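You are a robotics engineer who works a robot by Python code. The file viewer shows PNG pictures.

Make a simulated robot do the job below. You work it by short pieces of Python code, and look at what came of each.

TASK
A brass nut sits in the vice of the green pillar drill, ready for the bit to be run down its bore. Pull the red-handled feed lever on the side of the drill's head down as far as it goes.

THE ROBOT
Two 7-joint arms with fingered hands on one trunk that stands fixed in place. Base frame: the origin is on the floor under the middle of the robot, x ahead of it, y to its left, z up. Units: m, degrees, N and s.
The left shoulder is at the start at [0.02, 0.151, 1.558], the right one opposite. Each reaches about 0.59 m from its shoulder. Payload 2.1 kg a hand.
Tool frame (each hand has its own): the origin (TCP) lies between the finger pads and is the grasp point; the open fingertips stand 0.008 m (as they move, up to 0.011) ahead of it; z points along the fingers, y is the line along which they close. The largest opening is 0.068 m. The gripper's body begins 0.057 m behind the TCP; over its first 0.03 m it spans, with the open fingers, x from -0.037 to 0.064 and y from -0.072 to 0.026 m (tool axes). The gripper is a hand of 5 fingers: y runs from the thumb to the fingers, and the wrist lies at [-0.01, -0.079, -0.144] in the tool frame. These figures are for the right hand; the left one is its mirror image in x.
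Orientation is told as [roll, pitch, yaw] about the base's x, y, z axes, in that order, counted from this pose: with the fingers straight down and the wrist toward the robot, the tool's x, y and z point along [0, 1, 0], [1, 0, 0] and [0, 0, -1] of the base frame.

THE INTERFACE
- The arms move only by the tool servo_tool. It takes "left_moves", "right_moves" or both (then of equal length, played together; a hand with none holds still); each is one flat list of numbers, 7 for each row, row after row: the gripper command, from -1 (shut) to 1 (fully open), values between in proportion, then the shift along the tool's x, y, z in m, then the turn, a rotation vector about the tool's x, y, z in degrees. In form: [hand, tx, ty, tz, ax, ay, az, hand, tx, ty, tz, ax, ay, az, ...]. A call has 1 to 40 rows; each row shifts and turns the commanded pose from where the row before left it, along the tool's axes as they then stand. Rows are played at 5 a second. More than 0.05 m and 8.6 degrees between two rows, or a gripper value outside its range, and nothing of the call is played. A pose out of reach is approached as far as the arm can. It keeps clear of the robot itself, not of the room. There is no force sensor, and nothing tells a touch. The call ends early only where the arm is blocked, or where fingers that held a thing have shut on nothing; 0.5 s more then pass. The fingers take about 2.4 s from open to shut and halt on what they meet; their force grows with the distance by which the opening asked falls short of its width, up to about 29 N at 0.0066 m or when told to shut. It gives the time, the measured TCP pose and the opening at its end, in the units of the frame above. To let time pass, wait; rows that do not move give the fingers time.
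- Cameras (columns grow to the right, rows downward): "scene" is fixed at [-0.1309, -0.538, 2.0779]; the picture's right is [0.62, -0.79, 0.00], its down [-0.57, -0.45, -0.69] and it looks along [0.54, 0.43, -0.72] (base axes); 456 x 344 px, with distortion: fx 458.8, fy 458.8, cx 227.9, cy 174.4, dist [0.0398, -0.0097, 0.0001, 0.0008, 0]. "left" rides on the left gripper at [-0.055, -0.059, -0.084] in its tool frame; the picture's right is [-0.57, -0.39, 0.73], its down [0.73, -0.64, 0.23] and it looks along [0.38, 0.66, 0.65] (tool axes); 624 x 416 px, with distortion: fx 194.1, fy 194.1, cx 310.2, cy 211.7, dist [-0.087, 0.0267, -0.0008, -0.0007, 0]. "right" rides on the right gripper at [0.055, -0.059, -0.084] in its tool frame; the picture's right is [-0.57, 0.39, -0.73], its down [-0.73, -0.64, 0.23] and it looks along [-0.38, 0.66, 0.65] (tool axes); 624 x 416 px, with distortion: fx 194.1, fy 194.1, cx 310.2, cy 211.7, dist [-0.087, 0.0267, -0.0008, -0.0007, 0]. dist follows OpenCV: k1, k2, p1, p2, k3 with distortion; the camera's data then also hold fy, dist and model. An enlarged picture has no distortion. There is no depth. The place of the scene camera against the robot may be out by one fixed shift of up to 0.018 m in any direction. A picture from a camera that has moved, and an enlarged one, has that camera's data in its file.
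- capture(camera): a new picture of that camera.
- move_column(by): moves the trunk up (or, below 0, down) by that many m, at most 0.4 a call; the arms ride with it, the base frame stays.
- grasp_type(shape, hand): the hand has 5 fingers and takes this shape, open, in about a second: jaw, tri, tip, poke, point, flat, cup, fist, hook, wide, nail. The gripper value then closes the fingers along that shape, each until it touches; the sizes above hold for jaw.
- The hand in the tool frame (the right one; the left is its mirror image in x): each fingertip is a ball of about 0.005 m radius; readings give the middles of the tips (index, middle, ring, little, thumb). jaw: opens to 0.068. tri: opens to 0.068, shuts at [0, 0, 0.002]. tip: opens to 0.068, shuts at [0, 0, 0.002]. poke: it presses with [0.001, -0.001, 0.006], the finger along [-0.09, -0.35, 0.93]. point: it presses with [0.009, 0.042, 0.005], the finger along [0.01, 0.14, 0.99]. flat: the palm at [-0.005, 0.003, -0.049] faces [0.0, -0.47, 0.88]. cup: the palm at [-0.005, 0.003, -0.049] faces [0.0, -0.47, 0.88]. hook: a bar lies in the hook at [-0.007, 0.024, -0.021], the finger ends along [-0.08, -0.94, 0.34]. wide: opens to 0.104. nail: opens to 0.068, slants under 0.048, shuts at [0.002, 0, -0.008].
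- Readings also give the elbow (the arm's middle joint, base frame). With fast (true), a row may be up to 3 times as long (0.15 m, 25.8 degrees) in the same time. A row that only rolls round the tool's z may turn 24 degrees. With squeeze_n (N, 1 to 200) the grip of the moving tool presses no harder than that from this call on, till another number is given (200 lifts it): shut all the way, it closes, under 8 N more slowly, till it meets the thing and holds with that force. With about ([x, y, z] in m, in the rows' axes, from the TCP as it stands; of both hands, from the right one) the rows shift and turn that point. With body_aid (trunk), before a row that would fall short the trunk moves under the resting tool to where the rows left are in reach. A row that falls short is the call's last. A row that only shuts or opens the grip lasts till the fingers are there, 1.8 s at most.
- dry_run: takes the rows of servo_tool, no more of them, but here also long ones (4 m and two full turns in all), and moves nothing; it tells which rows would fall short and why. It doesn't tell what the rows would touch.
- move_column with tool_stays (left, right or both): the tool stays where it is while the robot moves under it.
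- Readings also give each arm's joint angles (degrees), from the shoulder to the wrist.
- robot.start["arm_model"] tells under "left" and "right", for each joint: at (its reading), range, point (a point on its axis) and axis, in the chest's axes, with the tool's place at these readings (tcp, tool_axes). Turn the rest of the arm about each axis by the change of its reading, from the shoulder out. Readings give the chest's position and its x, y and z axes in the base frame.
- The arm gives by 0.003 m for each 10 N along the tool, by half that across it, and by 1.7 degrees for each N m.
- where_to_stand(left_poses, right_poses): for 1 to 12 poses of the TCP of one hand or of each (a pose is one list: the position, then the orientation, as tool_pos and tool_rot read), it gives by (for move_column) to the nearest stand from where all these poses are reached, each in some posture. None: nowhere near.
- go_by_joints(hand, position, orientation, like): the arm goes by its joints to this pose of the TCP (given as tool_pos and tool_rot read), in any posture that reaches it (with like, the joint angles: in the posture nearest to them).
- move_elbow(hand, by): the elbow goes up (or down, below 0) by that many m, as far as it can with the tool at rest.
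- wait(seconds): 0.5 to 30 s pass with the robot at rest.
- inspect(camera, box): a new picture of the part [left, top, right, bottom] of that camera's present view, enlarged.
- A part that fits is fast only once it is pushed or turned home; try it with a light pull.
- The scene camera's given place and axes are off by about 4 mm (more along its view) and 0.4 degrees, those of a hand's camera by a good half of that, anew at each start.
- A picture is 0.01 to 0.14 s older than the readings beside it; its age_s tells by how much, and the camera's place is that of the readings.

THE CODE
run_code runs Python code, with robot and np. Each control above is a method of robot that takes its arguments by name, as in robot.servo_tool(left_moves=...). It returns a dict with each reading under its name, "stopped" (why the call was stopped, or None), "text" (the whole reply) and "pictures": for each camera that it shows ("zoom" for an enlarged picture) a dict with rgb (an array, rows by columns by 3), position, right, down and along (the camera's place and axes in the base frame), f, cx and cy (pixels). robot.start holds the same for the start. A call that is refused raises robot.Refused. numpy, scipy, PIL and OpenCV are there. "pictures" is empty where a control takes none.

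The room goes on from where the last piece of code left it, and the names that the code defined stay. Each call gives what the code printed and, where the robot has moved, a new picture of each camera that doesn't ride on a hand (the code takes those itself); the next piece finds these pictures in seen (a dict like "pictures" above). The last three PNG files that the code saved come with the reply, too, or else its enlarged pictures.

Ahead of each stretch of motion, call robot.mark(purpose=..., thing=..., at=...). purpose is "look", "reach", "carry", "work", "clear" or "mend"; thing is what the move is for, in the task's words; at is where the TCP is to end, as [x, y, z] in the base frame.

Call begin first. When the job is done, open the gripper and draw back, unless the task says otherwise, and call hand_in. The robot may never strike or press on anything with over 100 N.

Request:
begin()

```text
The code runs in /workdir/runs/start0.
clock: 0.0
left_tool_pos: [0.3361, -0.0186, 1.6448]
left_tool_rot: [0.0, 0.2, 0.1]
left_gripper_width: 0.0677
left_shape: jaw
left_fingertips: [[-0.0038, 0.0383, 0.0017], [0.0071, 0.0382, 0.0035], [0.018, 0.0391, 0.0005], [0.0279, 0.0364, -0.0123], [0.0006, -0.0396, 0.0014]]
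left_joint angles: [131.6, 10.5, -84.9, 75.6, 92.8, -96.7, 65.6]
left_elbow: [0.1842, 0.1659, 1.7091]
right_tool_pos: [0.2633, -0.3446, 1.6189]
right_tool_rot: [0.0, 0.0, -0.1]
right_gripper_width: 0.0677
right_shape: jaw
right_fingertips: [[0.0037, 0.0386, 0.0023], [-0.0068, 0.0393, 0.0026], [-0.0179, 0.0394, 0.0008], [-0.0282, 0.0373, -0.0122], [-0.0003, -0.0386, 0.0012]]
right_joint angles: [14.7, 105.5, 25.9, 92.6, 104.2, -91.9, 9.3]
right_elbow: [0.0204, -0.3557, 1.6332]
trunk travel left (down, up): [-0.797, 0.106]
chest position: [0.0043, -0.0035, 1.5591]
chest axes: [[1.0, 0.0002, -0.0037], [-0.0002, 1.0, 0.0021], [0.0037, -0.0021, 1.0]]
at 0 s; pictures: scene
```

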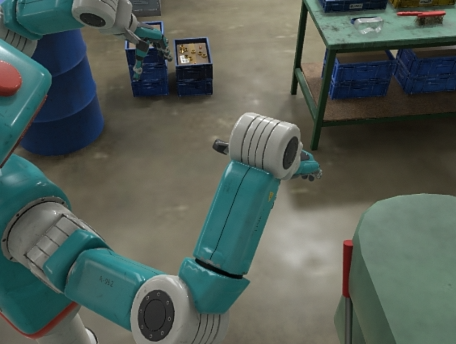

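```python
from PIL import Image
print(robot.start.keys())
print(robot.start['arm_model'])
def save(p,name,s=1):
    im=Image.fromarray(p['rgb'])
    if s!=1: im=im.resize((int(im.width*s),int(im.height*s)),Image.LANCZOS)
    im.save(name)
P={}
for c in ['scene','left','right']:
    r=robot.capture(camera=c)
    p=r['pictures'][c]
    P[c]=p
    print(c,{k:v for k,v in p.items() if k!='rgb'})
    save(p,c+'.png',2)
```

```text
dict_keys(['stopped', 'text', 'clock', 'left_tool_pos', 'left_tool_rot', 'left_gripper_width', 'left_shape', 'left_fingertips', 'left_joint angles', 'left_elbow', 'right_tool_pos', 'right_tool_rot', 'right_gripper_width', 'right_shape', 'right_fingertips', 'right_joint angles', 'right_elbow', 'trunk travel left (down, up)', 'chest position', 'chest axes', 'pictures', 'arm_model'])
{'left': {'at': [131.58, 10.53, -84.93, 75.61, 92.81, -96.74, 65.63], 'range': [[-66.0, 170.0], [-23.0, 147.0], [-147.0, 147.0], [2.0, 144.0], [-164.0, 164.0], [-115.0, 115.0], [-172.0, 172.0]], 'point': [[0.0156, 0.095, 0.0001], [0.0156, 0.1542, -0.0001], [0.0637, 0.1662, 0.0428], [0.1778, 0.1695, 0.1476], [0.2119, 0.122, 0.1848], [0.2471, -0.0017, 0.2322], [0.2804, -0.0018, 0.1884]], 'axis': [[0.0, -1.0, 0.0021], [-0.6658, 0.0016, 0.7461], [-0.7336, -0.1841, -0.6542], [0.6752, -0.0884, -0.7323], [-0.2569, 0.9024, -0.3459], [-0.7237, -0.4168, -0.55], [-0.6059, 0.0023, 0.7955]], 'slides': [False, False, False, False, False, False, False], 'tcp': [0.3271, -0.0121, 0.0888], 'tool_axes': [[-0.0022, 1.0, -0.0046], [1.0, 0.0022, 0.0051], [0.0051, -0.0046, -1.0]]}, 'right': {'at': [14.73, 105.47, 25.91, 92.63, 104.23, -91.94, 9.28], 'range': [[-66.0, 170.0], [-23.0, 147.0], [-147.0, 147.0], [2.0, 144.0], [-164.0, 164.0], [-115.0, 115.0], [-172.0, 172.0]], 'point': [[0.0156, -0.0884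, 0.0004], [0.0156, -0.1475, 0.0006], [0.0111, -0.2106, 0.0176], [0.0199, -0.3549, 0.0735], [0.0683, -0.3687, 0.1211], [0.173, -0.3465, 0.2069], [0.2064, -0.3468, 0.1632]], 'axis': [[0.0, -1.0, 0.0021], [-0.9664, -0.0005, -0.257], [-0.0686, -0.9632, 0.2598], [-0.645, 0.2414, 0.725], [0.7634, 0.162, 0.6253], [0.1261, -0.9868, 0.1017], [0.6072, -0.0043, -0.7945]], 'slides': [False, False, False, False, False, False, False], 'tcp': [0.2532, -0.3373, 0.0635], 'tool_axes': [[0.002, 1.0, -0.0039], [1.0, -0.002, 0.0068], [0.0068, -0.0039, -1.0]]}}
scene {'position': array([-0.1309, -0.538 ,  2.0779]), 'right': array([ 0.6174, -0.7867,  0.    ]), 'down': array([-0.5693, -0.4468, -0.6901]), 'along': array([ 0.5429,  0.4261, -0.7237]), 'f': 458.8, 'cx': 227.9, 'cy': 174.4, 'fy': 458.8, 'dist': array([ 0.0398, -0.0097,  0.0001,  0.0008,  0.    ]), 'model': 'radial', 'age_s': 0.072}
left {'position': array([ 0.2781, -0.074 ,  1.7287]), 'right': array([-0.387 , -0.5679, -0.7265]), 'down': array([-0.6423,  0.7313, -0.2296]), 'along': array([ 0.6617,  0.3778, -0.6478]), 'f': 194.1, 'cx': 310.2, 'cy': 211.7, 'fy': 194.1, 'dist': array([-0.087 ,  0.0267, -0.0008, -0.0007,  0.    ]), 'model': 'radial', 'age_s': 0.03}
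right {'position': array([ 0.2036, -0.2879,  1.7018]), 'right': array([ 0.3846, -0.5671,  0.7283]), 'down': array([-0.6417, -0.7314, -0.2306]), 'along': array([ 0.6635, -0.3787, -0.6452]), 'f': 194.1, 'cx': 310.2, 'cy': 211.7, 'fy': 194.1, 'dist': array([-0.087 ,  0.0267, -0.0008, -0.0007,  0.    ]), 'model': 'radial', 'age_s': 0.049}
at 0 s; pictures: scene.png, left.png, right.png
```

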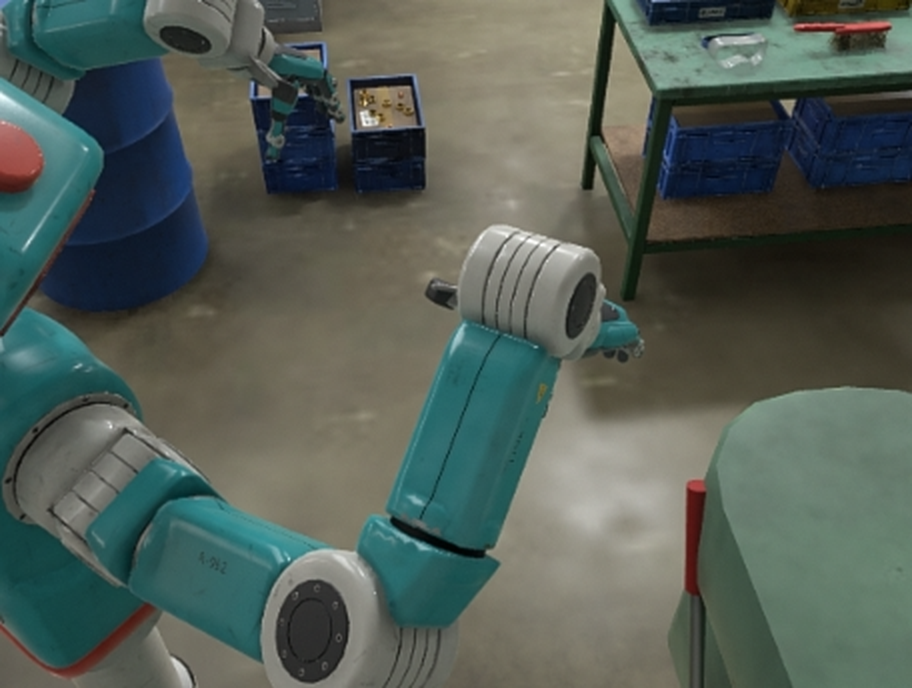

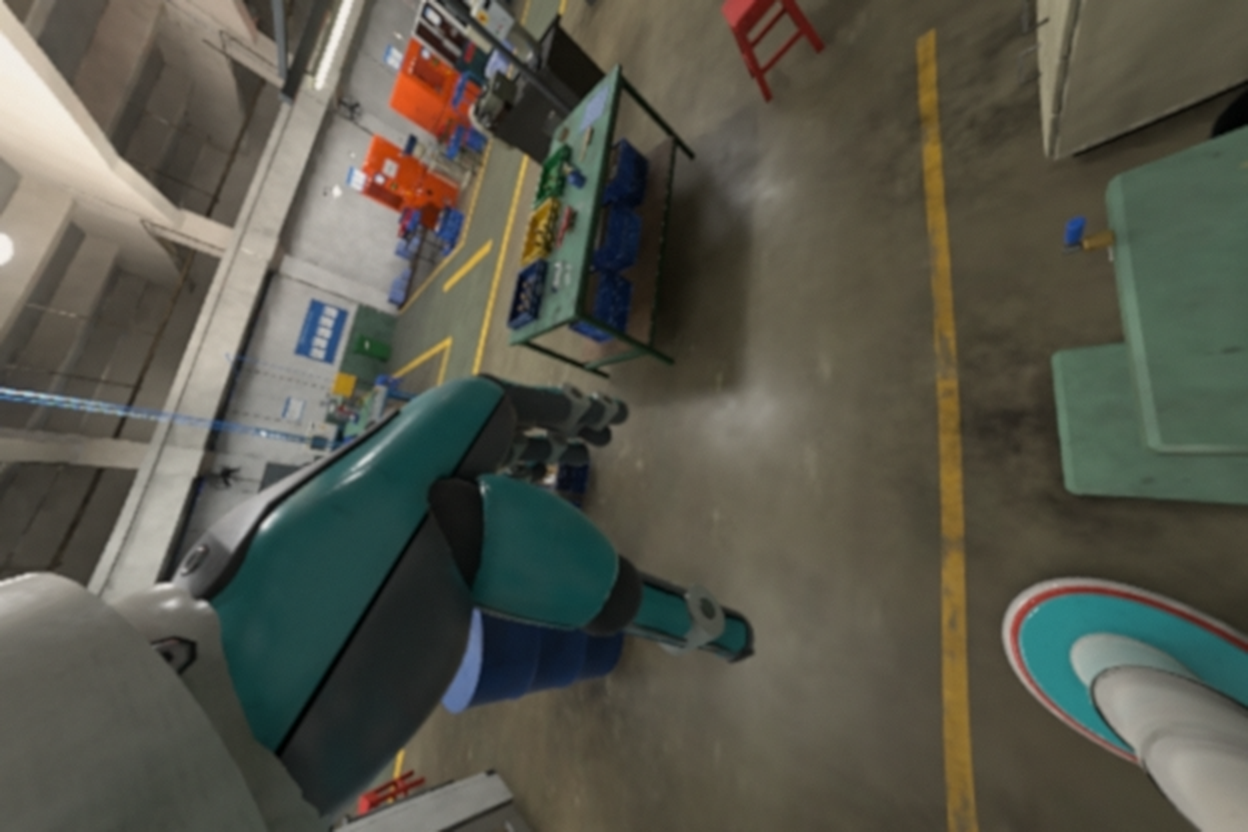

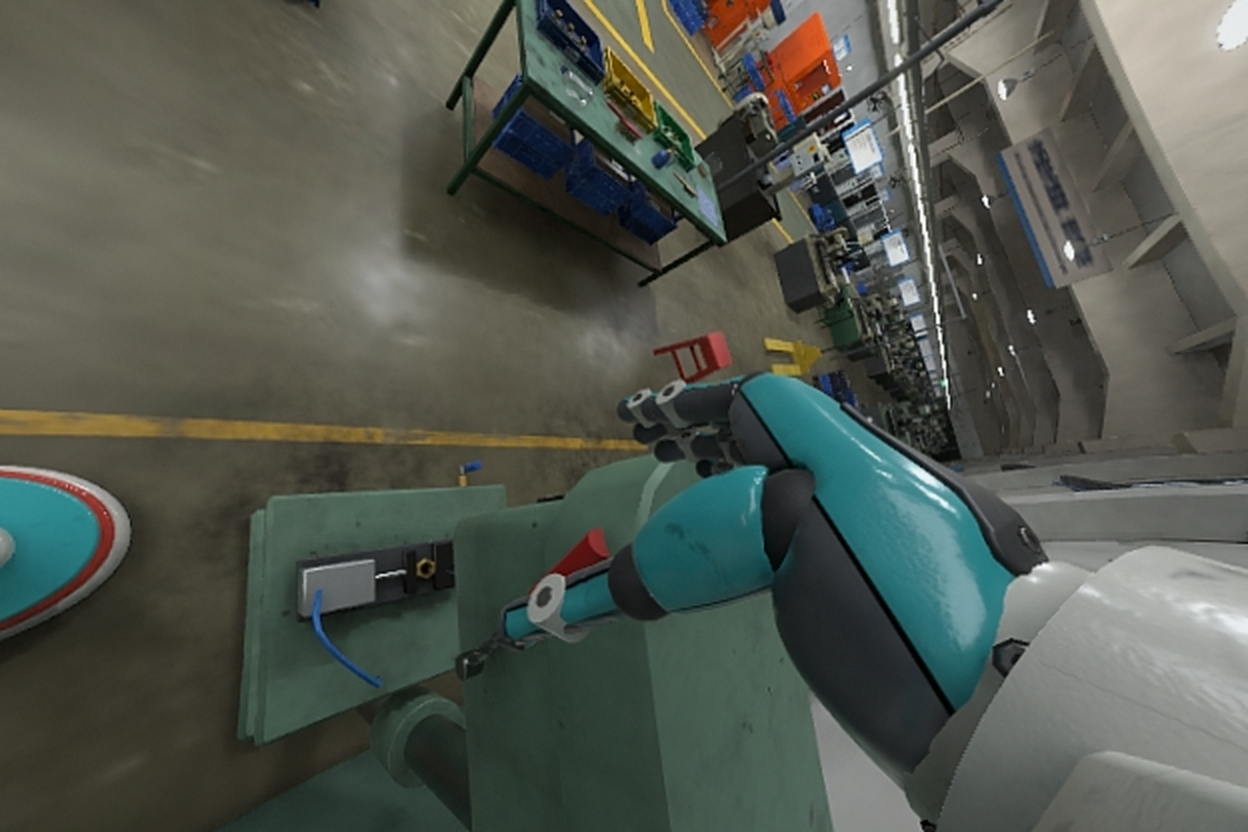

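```python
import cv2
def ray(p,u,v):
    K=np.array([[p['f'],0,p['cx']],[0,p.get('fy',p['f']),p['cy']],[0,0,1]])
    d=p.get('dist',None)
    if d is None: x,y=(u-p['cx'])/p['f'],(v-p['cy'])/p.get('fy',p['f'])
    else:
        x,y=cv2.undistortPointsIter(np.array([[[u,v]]],float),K,np.array(d,float),None,None,(3,100,1e-9))[0,0]
    w=np.array(p['right'])*x+np.array(p['down'])*y+np.array(p['along'])
    return np.array(p['position']),w/np.linalg.norm(w)
def proj(p,X):
    X=np.atleast_2d(X)-p['position']
    c=np.stack([X@p['right'],X@p['down'],X@p['along']],1)
    K=np.array([[p['f'],0,p['cx']],[0,p.get('fy',p['f']),p['cy']],[0,0,1]])
    d=p.get('dist',np.zeros(5))
    return cv2.projectPoints(c,np.zeros(3),np.zeros(3),K,np.array(d,float))[0][:,0]
def tri(rs):
    A=np.zeros((3,3));b=np.zeros(3)
    for o,d in rs:
        M=np.eye(3)-np.outer(d,d);A+=M;b+=M@o
    X=np.linalg.solve(A,b)
    return X,[np.linalg.norm(np.cross(X-o,d)) for o,d in rs]
z1=robot.inspect(camera='scene',box=[296,224,416,344])['pictures']['zoom']
z2=robot.inspect(camera='right',box=[210,230,340,360])['pictures']['zoom']
z3=robot.inspect(camera='right',box=[110,200,420,416])['pictures']['zoom']
for i,z in enumerate([z1,z2,z3]):
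    print(z['rgb'].shape,{k:v for k,v in z.items() if k!='rgb'})
    save(z,f'z{i}.png',2 if z['rgb'].shape[1]<600 else 1.5)
```

```text
(347, 456, 3) {'position': array([-0.1309, -0.538 ,  2.0779]), 'right': array([ 0.6174, -0.7867,  0.    ]), 'down': array([-0.5693, -0.4468, -0.6901]), 'along': array([ 0.5429,  0.4261, -0.7237]), 'f': 1333.6, 'cx': -141.6, 'cy': -143.2, 'age_s': 0.072}
(414, 624, 3) {'position': array([ 0.2036, -0.2879,  1.7018]), 'right': array([ 0.3846, -0.5671,  0.7283]), 'down': array([-0.6417, -0.7314, -0.2306]), 'along': array([ 0.6635, -0.3787, -0.6452]), 'f': 576.0, 'cx': 423.2, 'cy': -54.7, 'age_s': 0.049}
(414, 624, 3) {'position': array([ 0.2036, -0.2879,  1.7018]), 'right': array([ 0.3846, -0.5671,  0.7283]), 'down': array([-0.6417, -0.7314, -0.2306]), 'along': array([ 0.6635, -0.3787, -0.6452]), 'f': 344.5, 'cx': 397.3, 'cy': 21.8, 'age_s': 0.049}
at 0 s; pictures: z0.png, z1.png, z2.png
```

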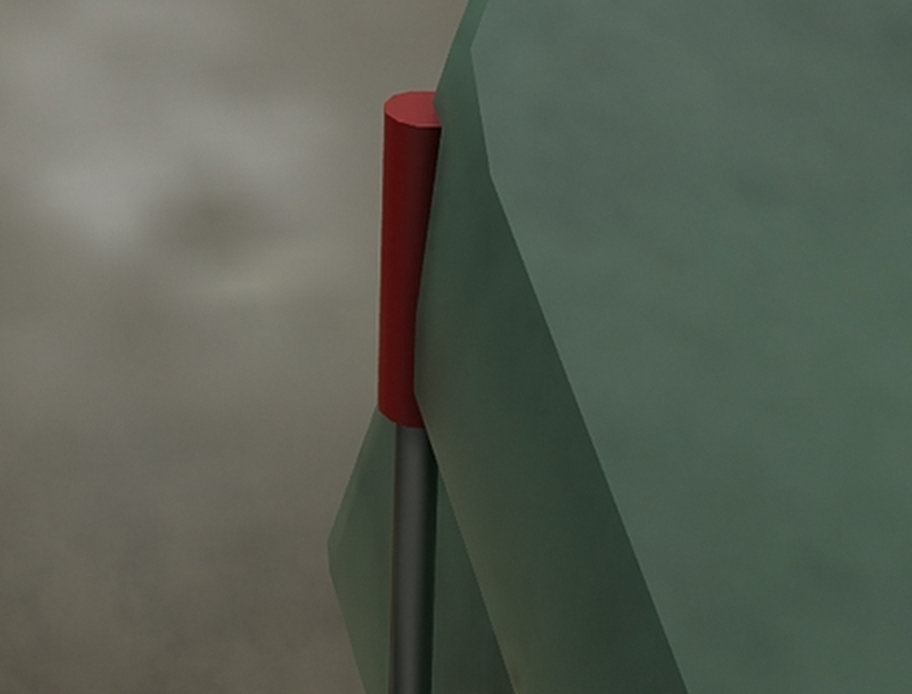

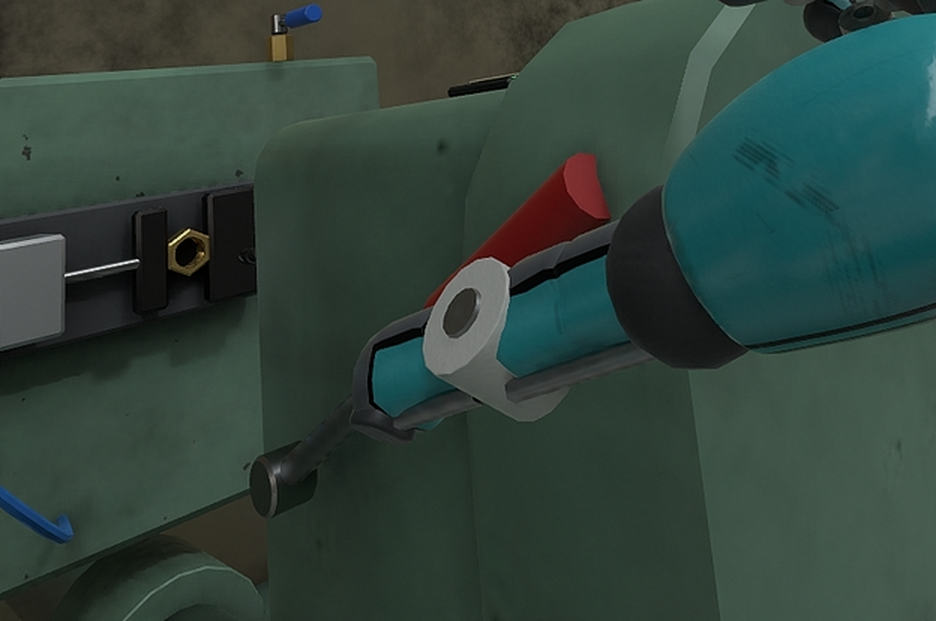

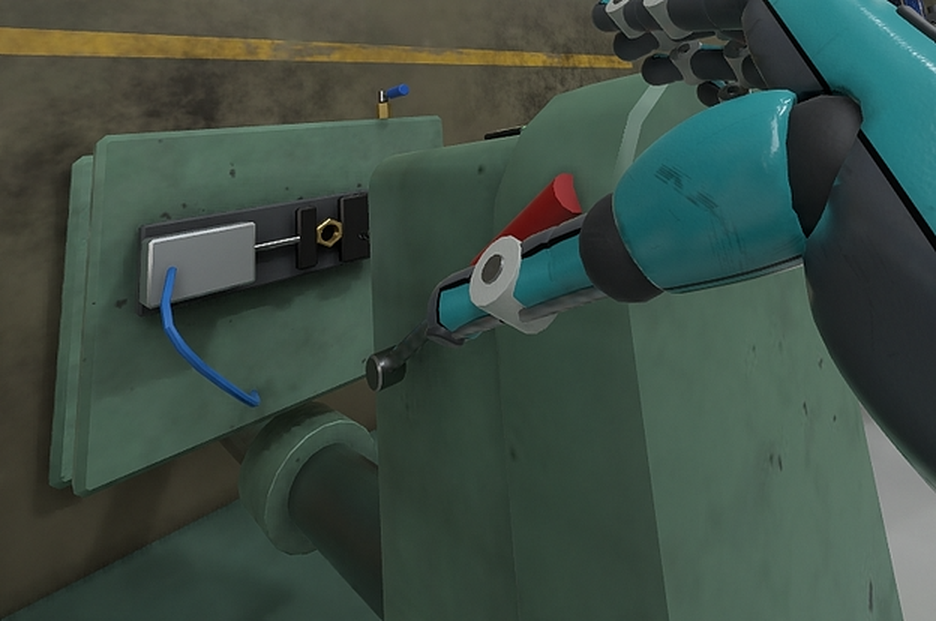

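```python
np.set_printoptions(precision=4,suppress=True)
def R_(p,u,v,s): return ray(p,(u+.5)/s-.5,(v+.5)/s-.5)
top,e=tri([R_(z1,417,109,2),R_(z2,587,186,1.5)]);print('top',top,e)
# plane of the lever from scene
o,d1=R_(z1,417,109,2);_,d2=R_(z1,410,690,2);n=np.cross(d1,d2);n/=np.linalg.norm(n)
def hit(r,p0,n):
    o,d=r;return o+d*((p0-o)@n)/(d@n)
for uv in [(289,474),(320,442),(345,415),(587,186)]:
    print(uv,hit(R_(z2,*uv,1.5),o,n), n@R_(z2,*uv,1.5)[1])
z4=robot.inspect(camera='right',box=[215,305,275,350])['pictures']['zoom']
z5=robot.inspect(camera='right',box=[260,250,320,300])['pictures']['zoom']
z6=robot.inspect(camera='left',box=[480,30,624,280])['pictures']['zoom']
for i,z in enumerate([z4,z5,z6]):
    print(z['rgb'].shape,{k:v for k,v in z.items() if k!='rgb'})
    save(z,f'z{i}.png',2)
```

```text
top [ 0.3092 -0.4319  1.5056] [np.float64(0.008115955097798418), np.float64(0.008115955097798248)]
(289, 474) [ 0.2364 -0.4987  1.3341] -0.3155153915623853
(320, 442) [ 0.2472 -0.4877  1.3607] -0.3372150368379931
(345, 415) [ 0.2556 -0.4794  1.3803] -0.3550194311493098
(587, 186) [ 0.3082 -0.4234  1.5231] -0.5419792630163126
(414, 624, 3) {'position': array([ 0.2036, -0.2879,  1.7018]), 'right': array([ 0.3846, -0.5671,  0.7283]), 'down': array([-0.6417, -0.7314, -0.2306]), 'along': array([ 0.6635, -0.3787, -0.6452]), 'f': 1576.5, 'cx': 866.7, 'cy': -776.0, 'age_s': 0.049}
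(414, 624, 3) {'position': array([ 0.2036, -0.2879,  1.7018]), 'right': array([ 0.3846, -0.5671,  0.7283]), 'down': array([-0.6417, -0.7314, -0.2306]), 'along': array([ 0.6635, -0.3787, -0.6452]), 'f': 1547.4, 'cx': 476.9, 'cy': -307.1, 'age_s': 0.049}
(414, 624, 3) {'position': array([ 0.2781, -0.074 ,  1.7287]), 'right': array([-0.387 , -0.5679, -0.7265]), 'down': array([-0.6423,  0.7313, -0.2296]), 'along': array([ 0.6617,  0.3778, -0.6478]), 'f': 298.9, 'cx': -18.4, 'cy': 300.0, 'age_s': 0.03}
at 0 s; pictures: z0.png, z1.png, z2.png
```

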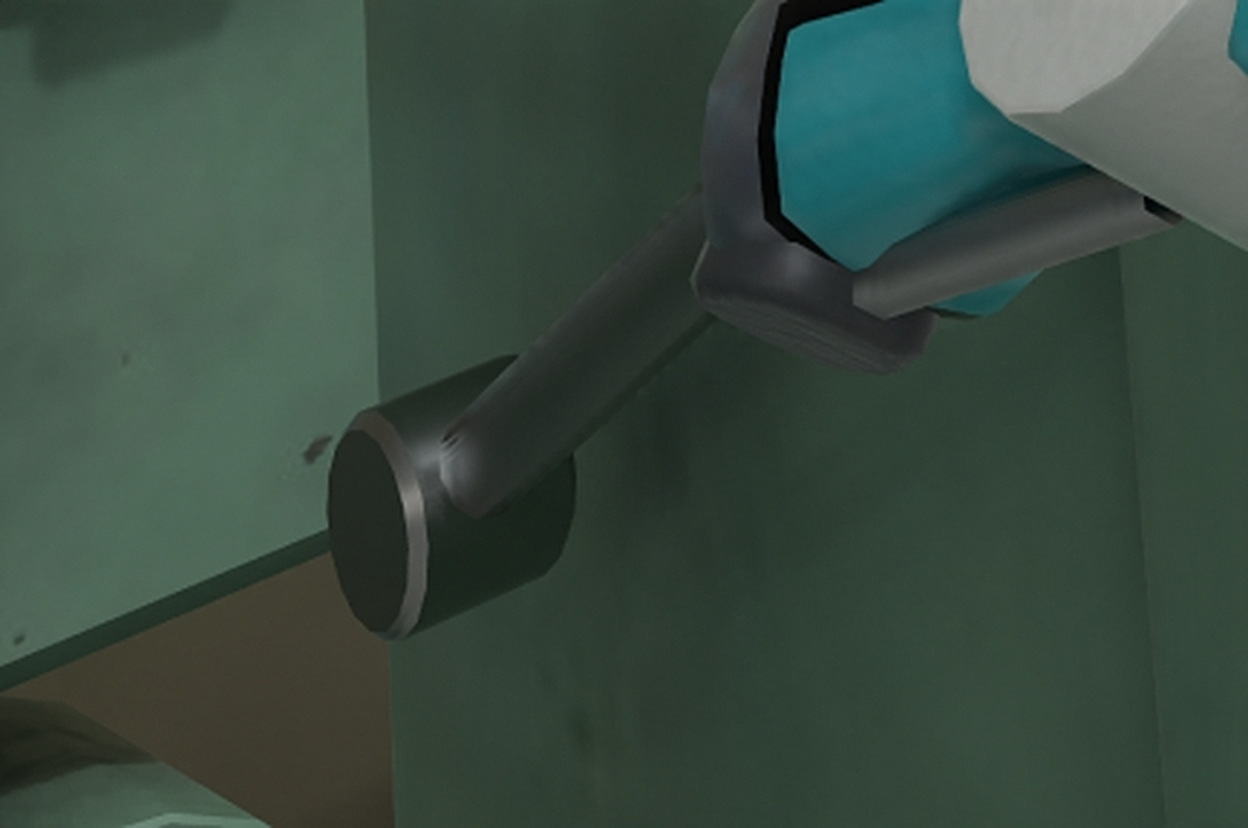

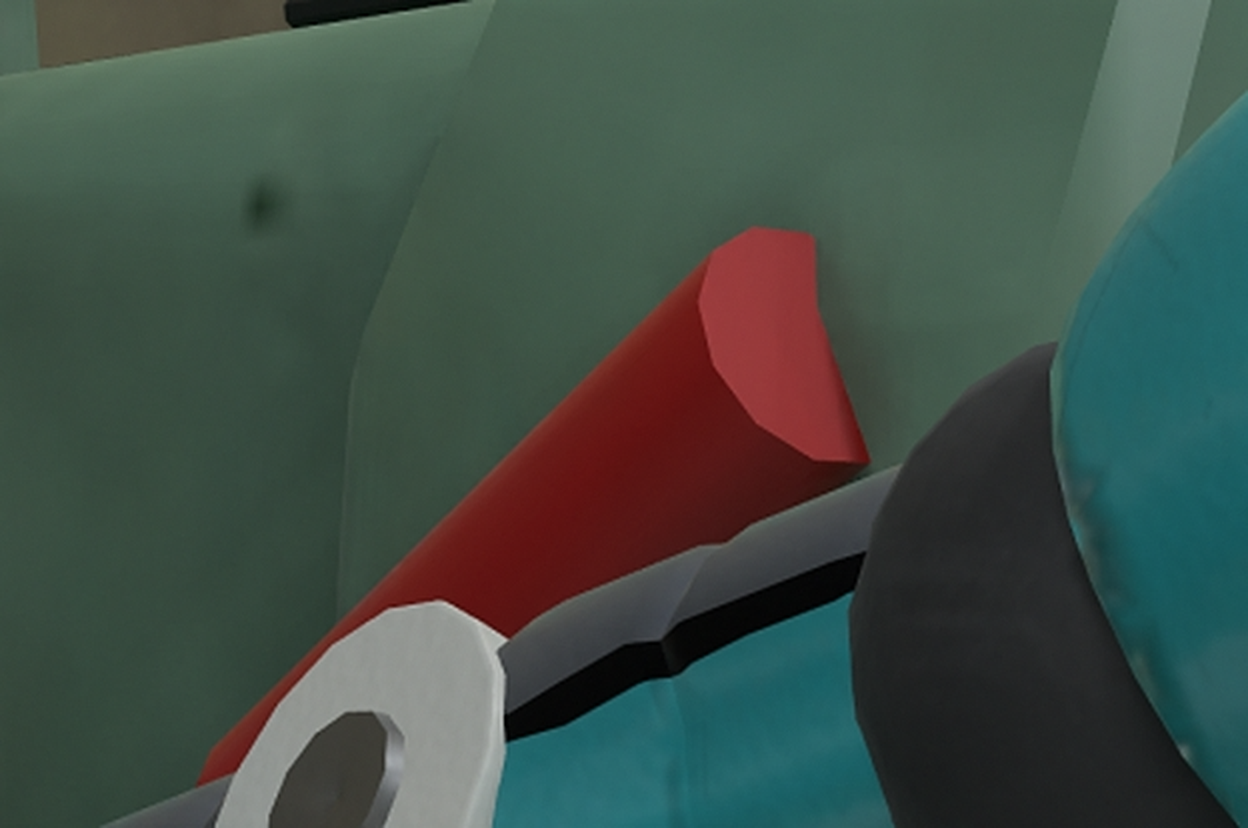

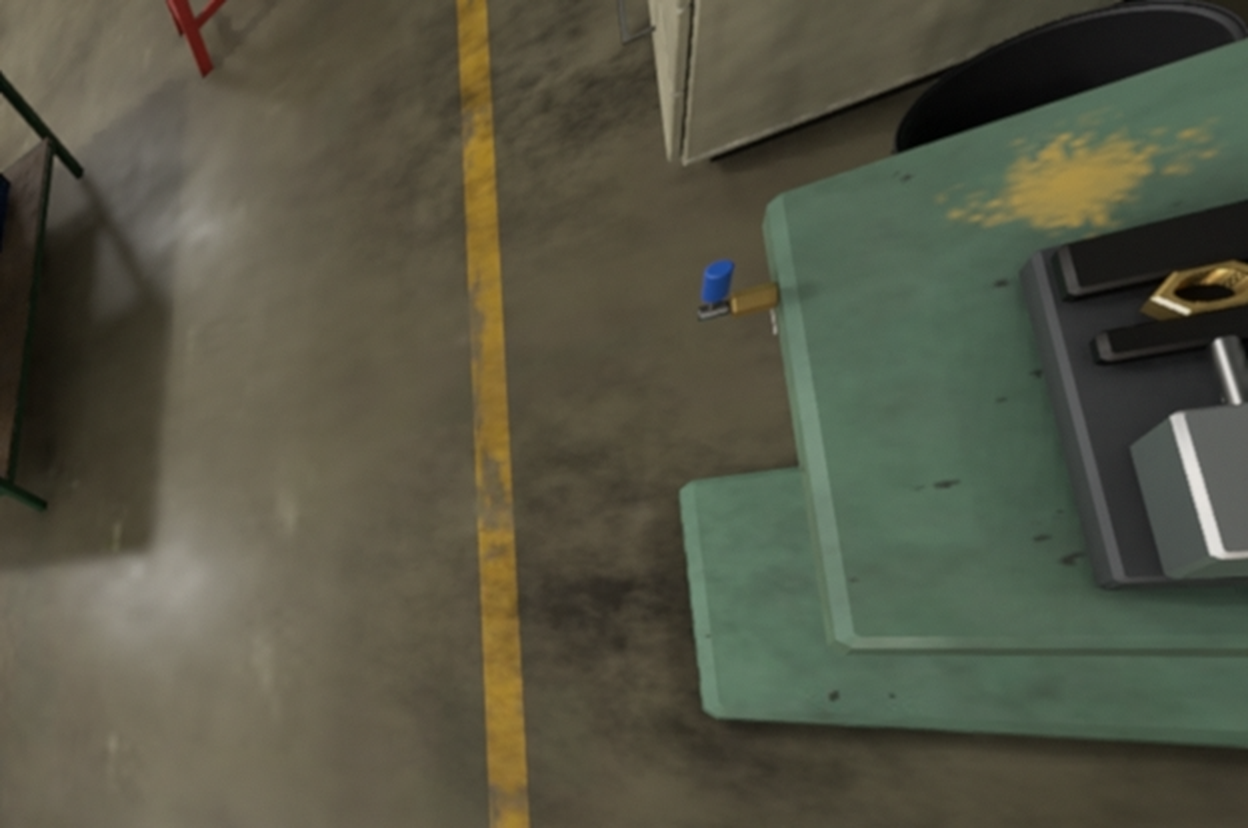

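```python
print('blue',tri([R_(z6,720,268,2),R_(z2,314,13,1.5)]))
print('nut',tri([R_(z6,1210,282,2),R_(z2,191,252,1.5)]))
c1=tri([R_(z6,852,637,2),R_(z3,107,138,1.5)]);print('table near corner',c1)
c2=tri([R_(z6,783,197,2),R_(z3,440,118,1.5)]);print('table far corner',c2)
Z=np.array([0,0,1.])
a=hit(R_(z6,472,5,2),np.zeros(3),Z);b=hit(R_(z6,509,820,2),np.zeros(3),Z);print('yellow',a,b,np.degrees(np.arctan2(*(a-b)[[1,0]])))
a=hit(R_(z3,5,41,1.5),np.zeros(3),Z);b=hit(R_(z3,620,62,1.5),np.zeros(3),Z);print('yellow',a,b,np.degrees(np.arctan2(*(b-a)[[1,0]])))
print(np.degrees(np.arctan2(*(c2[0]-c1[0])[[1,0]])))
print(proj(P['left'],[top,[0.236,-0.5,1.33]]))
z7=robot.inspect(camera='left',box=[560,0,624,300])['pictures']['zoom']
z8=robot.inspect(camera='scene',box=[230,300,456,344])['pictures']['zoom']
z9=robot.inspect(camera='right',box=[100,330,500,416])['pictures']['zoom']
for i,z in enumerate([z7,z8,z9]):
    print(z['rgb'].shape,{k:v for k,v in z.items() if k in('f','cx','cy')})
    save(z,f'z{i}.png',2)
```

```text
blue (array([ 0.5752, -0.4929,  0.923 ]), [np.float64(0.0008387121426510191), np.float64(0.0008387121426510564)])
nut (array([ 0.3568, -0.5486,  0.9196]), [np.float64(0.0005883369433805187), np.float64(0.0005883369433804586)])
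table near corner (array([ 0.3031, -0.2816,  0.8739]), [np.float64(0.0018497784890962867), np.float64(0.0018497784890963592)])
table far corner (array([ 0.6013, -0.5835,  0.8832]), [np.float64(0.0024345856743153713), np.float64(0.0024345856743153487)])
yellow [ 1.8995 -1.4638  0.    ] [0.3684 0.085  0.    ] -45.329089785857796
yellow [0.4488 0.0092 0.    ] [ 1.9613 -1.5029  0.    ] -44.990387741027156
-45.35614836272432
[[ 2410324.5694 -1571904.0672]
 [  192166.7684   -67371.0023]]
(414, 624, 3) {'f': 258.2, 'cx': 69.2, 'cy': 287.4}
(347, 456, 3) {'f': 937.4, 'cx': -4.2, 'cy': -8.1}
(414, 624, 3) {'f': 281.1, 'cx': 326.9, 'cy': 13.2}
at 0 s; pictures: z0.png, z1.png, z2.png
```

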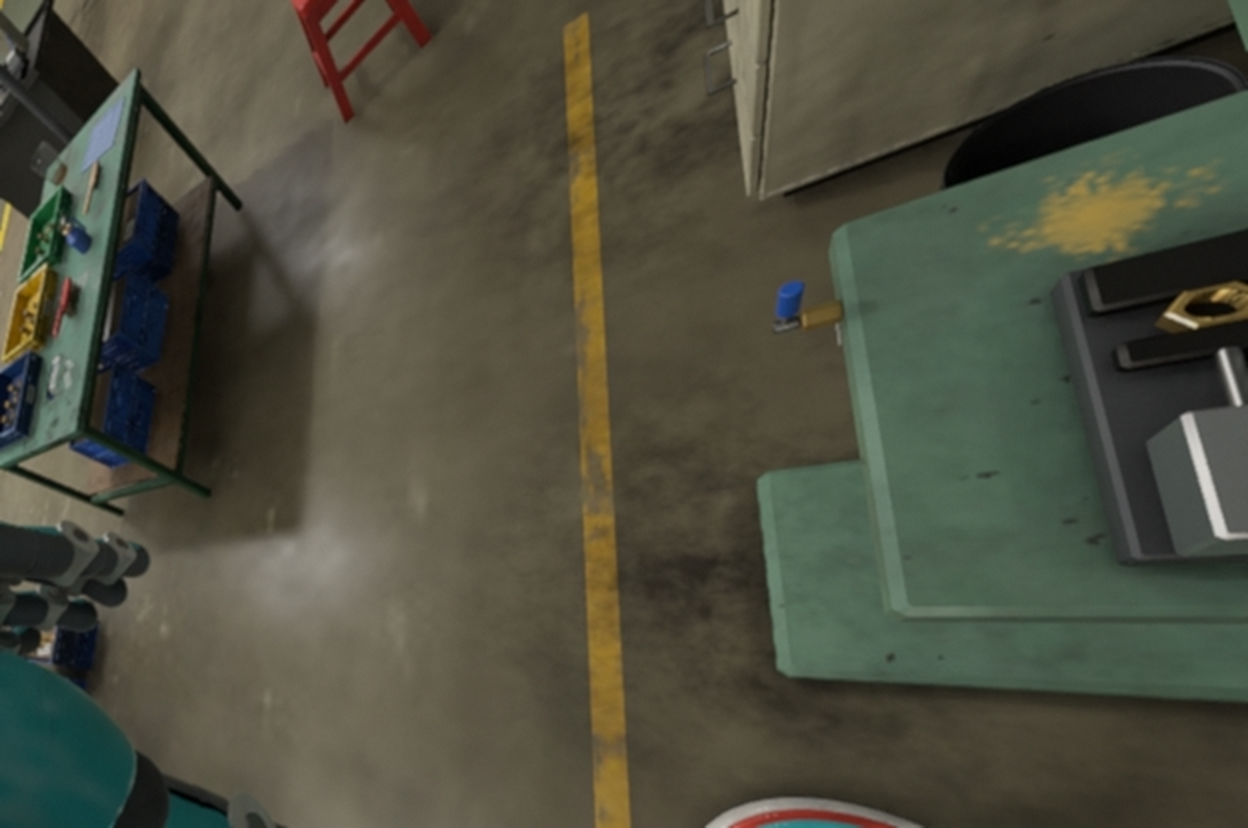

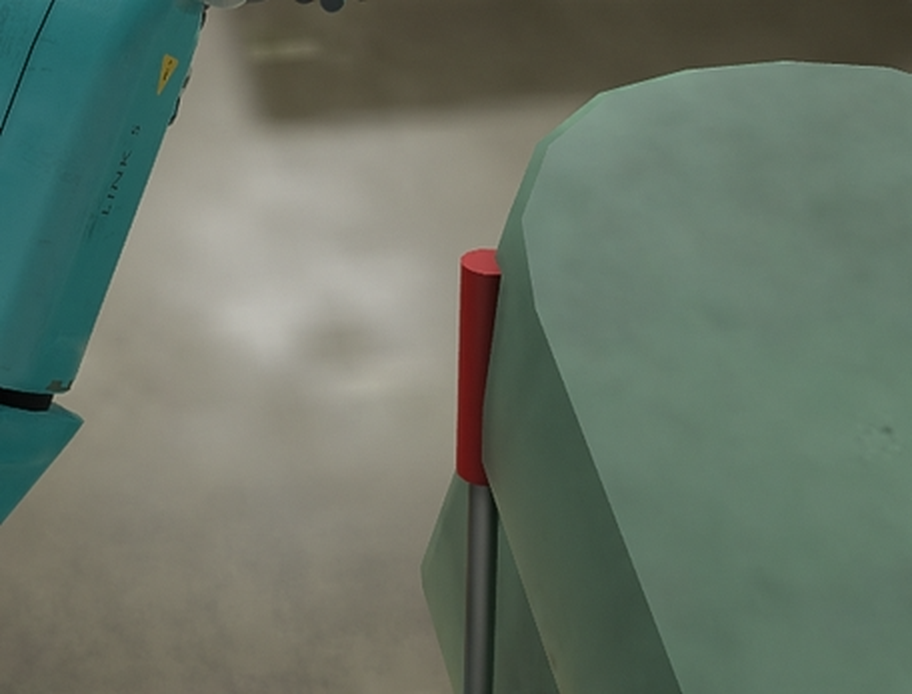

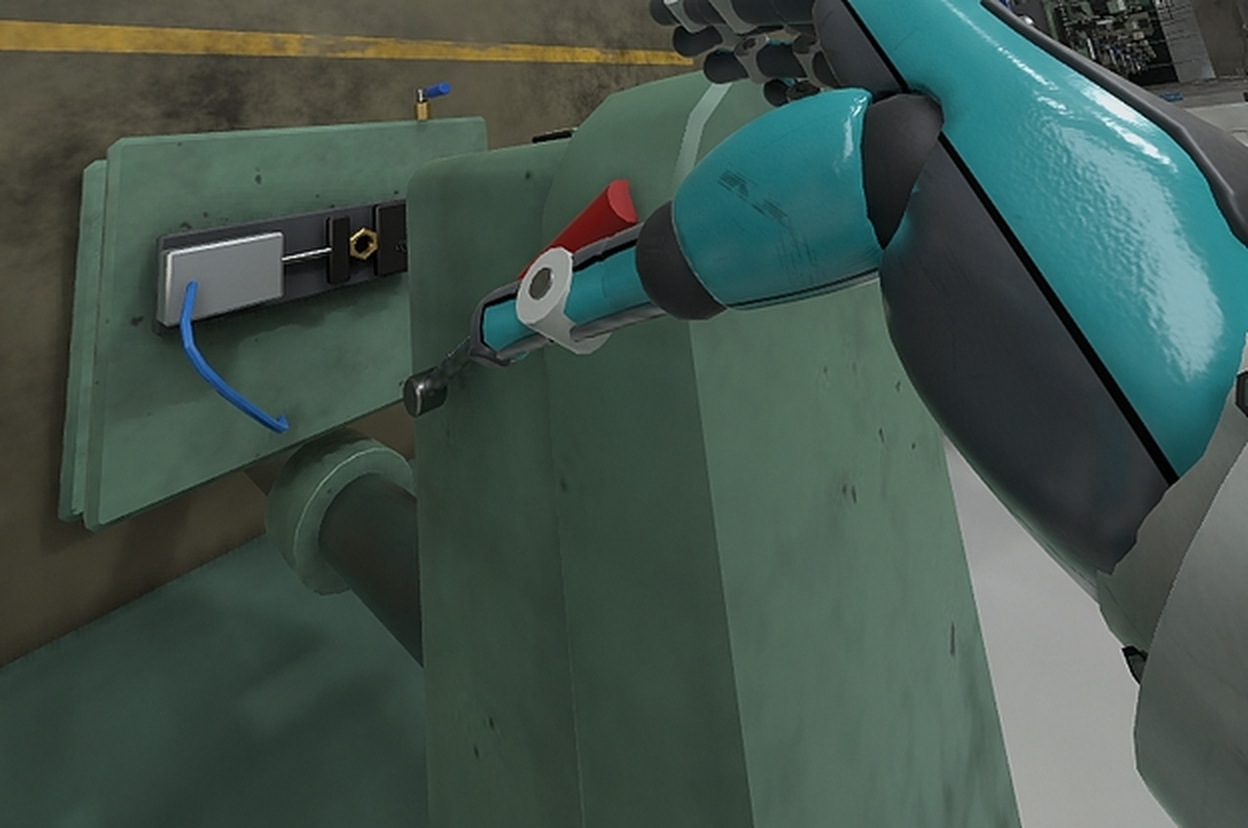

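```python
from scipy.spatial.transform import Rotation as Rot
R0=np.array([[0,1,0],[1,0,0],[0,0,-1.]]).T
def rpy2R(r): return Rot.from_euler('xyz',r,degrees=True).as_matrix()@R0
def R2rpy(R): return Rot.from_matrix(R@R0.T).as_euler('xyz',degrees=True)
st=robot.start
def tips(s,h): return np.array(s[h+'_tool_pos'])+np.array(s[h+'_fingertips'])@rpy2R(s[h+'_tool_rot']).T
def draw(p,pts,name,s=2,col=(255,255,0)):
    im=cv2.resize(p['rgb'],None,fx=s,fy=s,interpolation=cv2.INTER_CUBIC).copy()
    for u,v in proj(p,np.array(pts,float)):
        if abs(u)<5000 and abs(v)<5000: cv2.circle(im,(int(round((u+.5)*s-.5)),int(round((v+.5)*s-.5))),3,col,-1)
    Image.fromarray(im).save(name)
za=robot.inspect(camera='scene',box=[115,30,185,85])['pictures']['zoom']
zb=robot.inspect(camera='scene',box=[275,140,340,190])['pictures']['zoom']
zc=robot.inspect(camera='scene',box=[300,180,456,344])['pictures']['zoom']
draw(za,tips(st,'left'),'z0.png');draw(zb,tips(st,'right'),'z1.png');save(zc,'z2.png',2)
print(za['f'],zb['f'])
```

```text
2906.1 3186.9
at 0 s; pictures: z0.png, z1.png, z2.png
```

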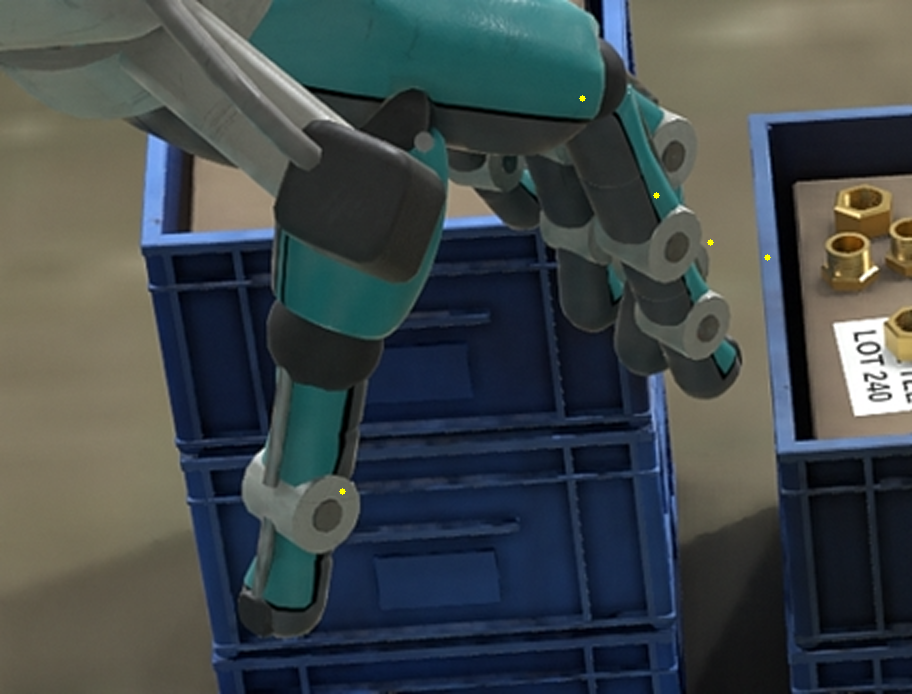

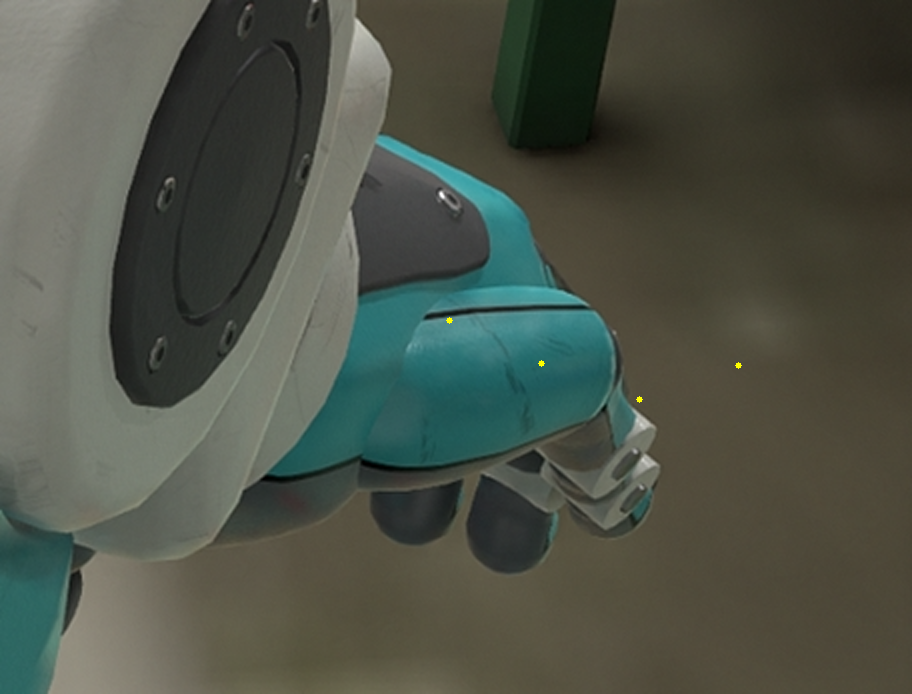

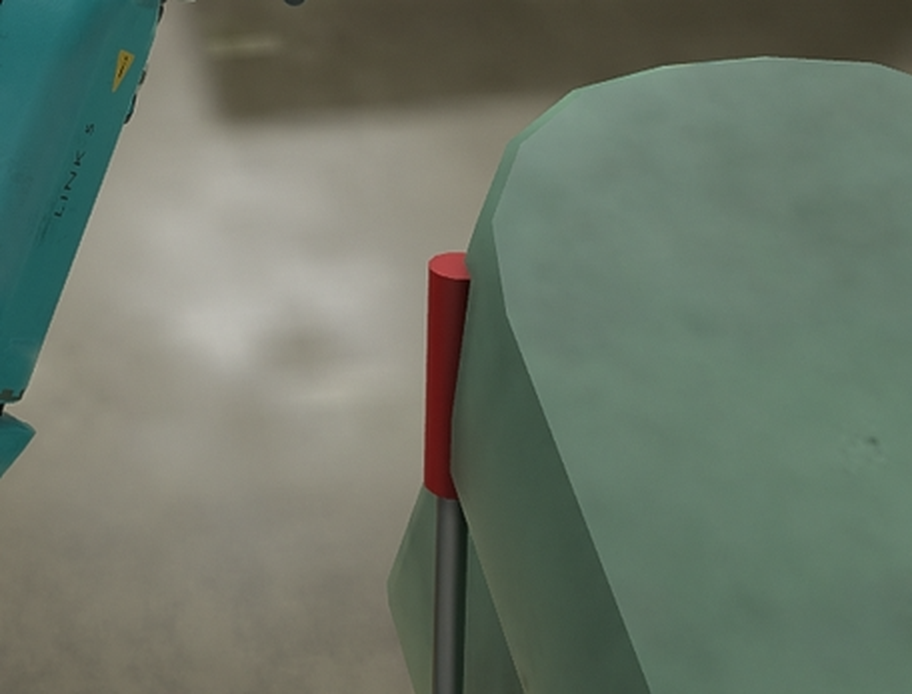

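```python
from scipy.optimize import least_squares
def corr(p,x):
    q=dict(p);Rr=Rot.from_rotvec(x[3:6]).as_matrix()
    q['position']=p['position']+x[:3]
    for k in('right','down','along'):q[k]=Rr@p[k]
    return q
obs=[(za,tips(st,'left')[i],uv) for i,uv in enumerate([(706,365),(648,345),(590,300),(518,200),(283,603)])]
obs+=[(zb,tips(st,'right')[i],uv) for i,uv in [(1,(415,502)),(2,(510,528)),(3,(612,497))]]
def res(x):
    r=[]
    for p,X,uv in obs:
        o,d=R_(corr(p,x),*uv,2); r+=list(np.cross(X-o,d)/0.0015)
    X,e=tri([R_(corr(z1,x),419,109,2),R_(z5,788,346,2)]); r+=[e[0]/0.001]
    r+=list(x[:3]/0.012)+list(x[3:]/np.radians(0.4))
    return np.array(r)
sol=least_squares(res,np.zeros(6));xs=sol.x;print(xs,np.degrees(xs[3:]),sol.cost)
a=np.radians(44.8);F=np.array([np.cos(a),np.sin(a),0]);S=np.array([-np.sin(a),np.cos(a),0]);O=np.array([0.3568,-0.5486,0])
D=np.stack([F,S,Z],1)
toD=lambda X:(np.array(X)-O)@D
frD=lambda q:O+np.array(q)@D.T
z1c=corr(z1,xs);zcc=corr(zc,xs)
top,e=tri([R_(z1c,419,109,2),R_(z5,788,346,2)]);print('top',top,toD(top),e)
o,d1=R_(z1c,419,109,2);_,d2=R_(z1c,410,690,2);n=np.cross(d1,d2);n/=np.linalg.norm(n)
print('rod base',toD(hit(R_(z4,478,470,2),o,n)))
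print('on plane S: rod base',toD(hit(R_(z4,478,470,2),top,S)),'handle bottom',toD(hit(R_(z1c,413,410,2),top,S)))
print('hub face',toD(hit(R_(z4,368,527,2),top+0.012*S,S)))
print('cover top vertex',[ (toD(X),e) for X,e in [tri([R_(zcc,507,313,2),R_(z9,680,190,2)]),tri([R_(zcc,493,220,2),R_(z9,704,125,2)]),tri([R_(zcc,520,147,2),R_(z9,704,125,2)]),tri([R_(z1c,415,395,2),R_(z5,352,370,2)])]])
print('handle dia',70/2/z1['f']*((top-z1c['position'])@z1c['along']))
```

```text
[ 0.0085 -0.0063  0.0156 -0.0018 -0.0013  0.0015] [-0.103  -0.0746  0.0859] 2.3825036756556743
top [ 0.3184 -0.4361  1.5075] [0.052  0.1069 1.5075] [np.float64(0.0006208627991555217), np.float64(0.0006208627991554907)]
rod base [-0.0617  0.1032  1.2995]
on plane S: rod base [-0.059   0.1069  1.3073] handle bottom [0.0062 0.1069 1.4307]
hub face [-0.0608  0.1189  1.3054]
cover top vertex [(array([0.0444, 0.0818, 1.5052]), [np.float64(0.013166625135528829), np.float64(0.01316662513552859)]), (array([0.0725, 0.0838, 1.5268]), [np.float64(0.014197978514581362), np.float64(0.014197978514581282)]), (array([0.0812, 0.0789, 1.5371]), [np.float64(5.9363189719830965e-05), np.float64(5.936318972001796e-05)]), (array([0.041 , 0.079 , 1.3894]), [np.float64(0.01226797919892845), np.float64(0.012267979198928636)])]
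handle dia 0.018624241994537074
at 0 s; pictures: none, as the robot has not moved
```

```python
for uv in [(650,690),(507,313),(493,220),(520,147),(580,92),(665,66),(768,58),(870,64)]:
    print(uv,toD(hit(R_(zcc,*uv,2),np.array([0,0,1.537]),Z)))
for uv in [(750,826),(690,322),(1020,826),(945,440)]:
    print('top edge',uv,toD(hit(R_(z9,*uv,2),np.array([0,0,1.537]),Z)))
for s_ in (0.10,0.107,0.115):
    print(s_,'bottom edge',[toD(hit(R_(z9,*uv,2),frD([0,s_,0]),S)) for uv in [(582,820),(550,360),(542,222)]], toD(hit(R_(z1c,415,395,2),frD([0,s_,0]),S)))
print('hub root',toD(hit(R_(z4,525,465,2),frD([-0.062,0,0]),F)),toD(hit(R_(z4,525,465,2),frD([0,0,1.30]),Z)))
for s_ in (0.075,0.085):
    print(s_,'head bottom edge',[toD(hit(R_(z9,*uv,2),frD([0,s_,0]),S)) for uv in [(428,820),(408,190)]])
```

```text
(650, 690) [-0.1196  0.1055  1.537 ]
(507, 313) [0.0121 0.1061 1.537 ]
(493, 220) [0.0504 0.0988 1.537 ]
(520, 147) [0.0811 0.0789 1.537 ]
(580, 92) [0.104  0.0483 1.537 ]
(665, 66) [0.1128 0.012  1.537 ]
(768, 58) [ 0.1123 -0.0284  1.537 ]
(870, 64) [ 0.105  -0.0655  1.537 ]
top edge (750, 826) [-0.1574  0.1093  1.537 ]
top edge (690, 322) [0.0032 0.1066 1.537 ]
top edge (1020, 826) [-0.3404 -0.1261  1.537 ]
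top edge (945, 440) [-0.1413 -0.1335  1.537 ]
0.1 bottom edge [array([-0.223 ,  0.1   ,  1.4258]), array([-0.0281,  0.1   ,  1.43  ]), array([0.0418, 0.1   , 1.433 ])] [0.018  0.1    1.4167]
0.107 bottom edge [array([-0.2122,  0.107 ,  1.4358]), array([-0.0243,  0.107 ,  1.4399]), array([0.043 , 0.107 , 1.4427])] [0.0076 0.107  1.4364]
0.115 bottom edge [array([-0.1999,  0.115 ,  1.4473]), array([-0.0201,  0.115 ,  1.4511]), array([0.0444, 0.115 , 1.4539])] [-0.0042  0.115   1.4589]
hub root [-0.062   0.0992  1.3031] [-0.0631  0.0977  1.3   ]
0.075 head bottom edge [array([-0.3591,  0.075 ,  1.2095]), array([0.0645, 0.075 , 1.2139])]
0.085 head bottom edge [array([-0.3392,  0.085 ,  1.2321]), array([0.065 , 0.085 , 1.2363])]
at 0 s; pictures: none, as the robot has not moved
```

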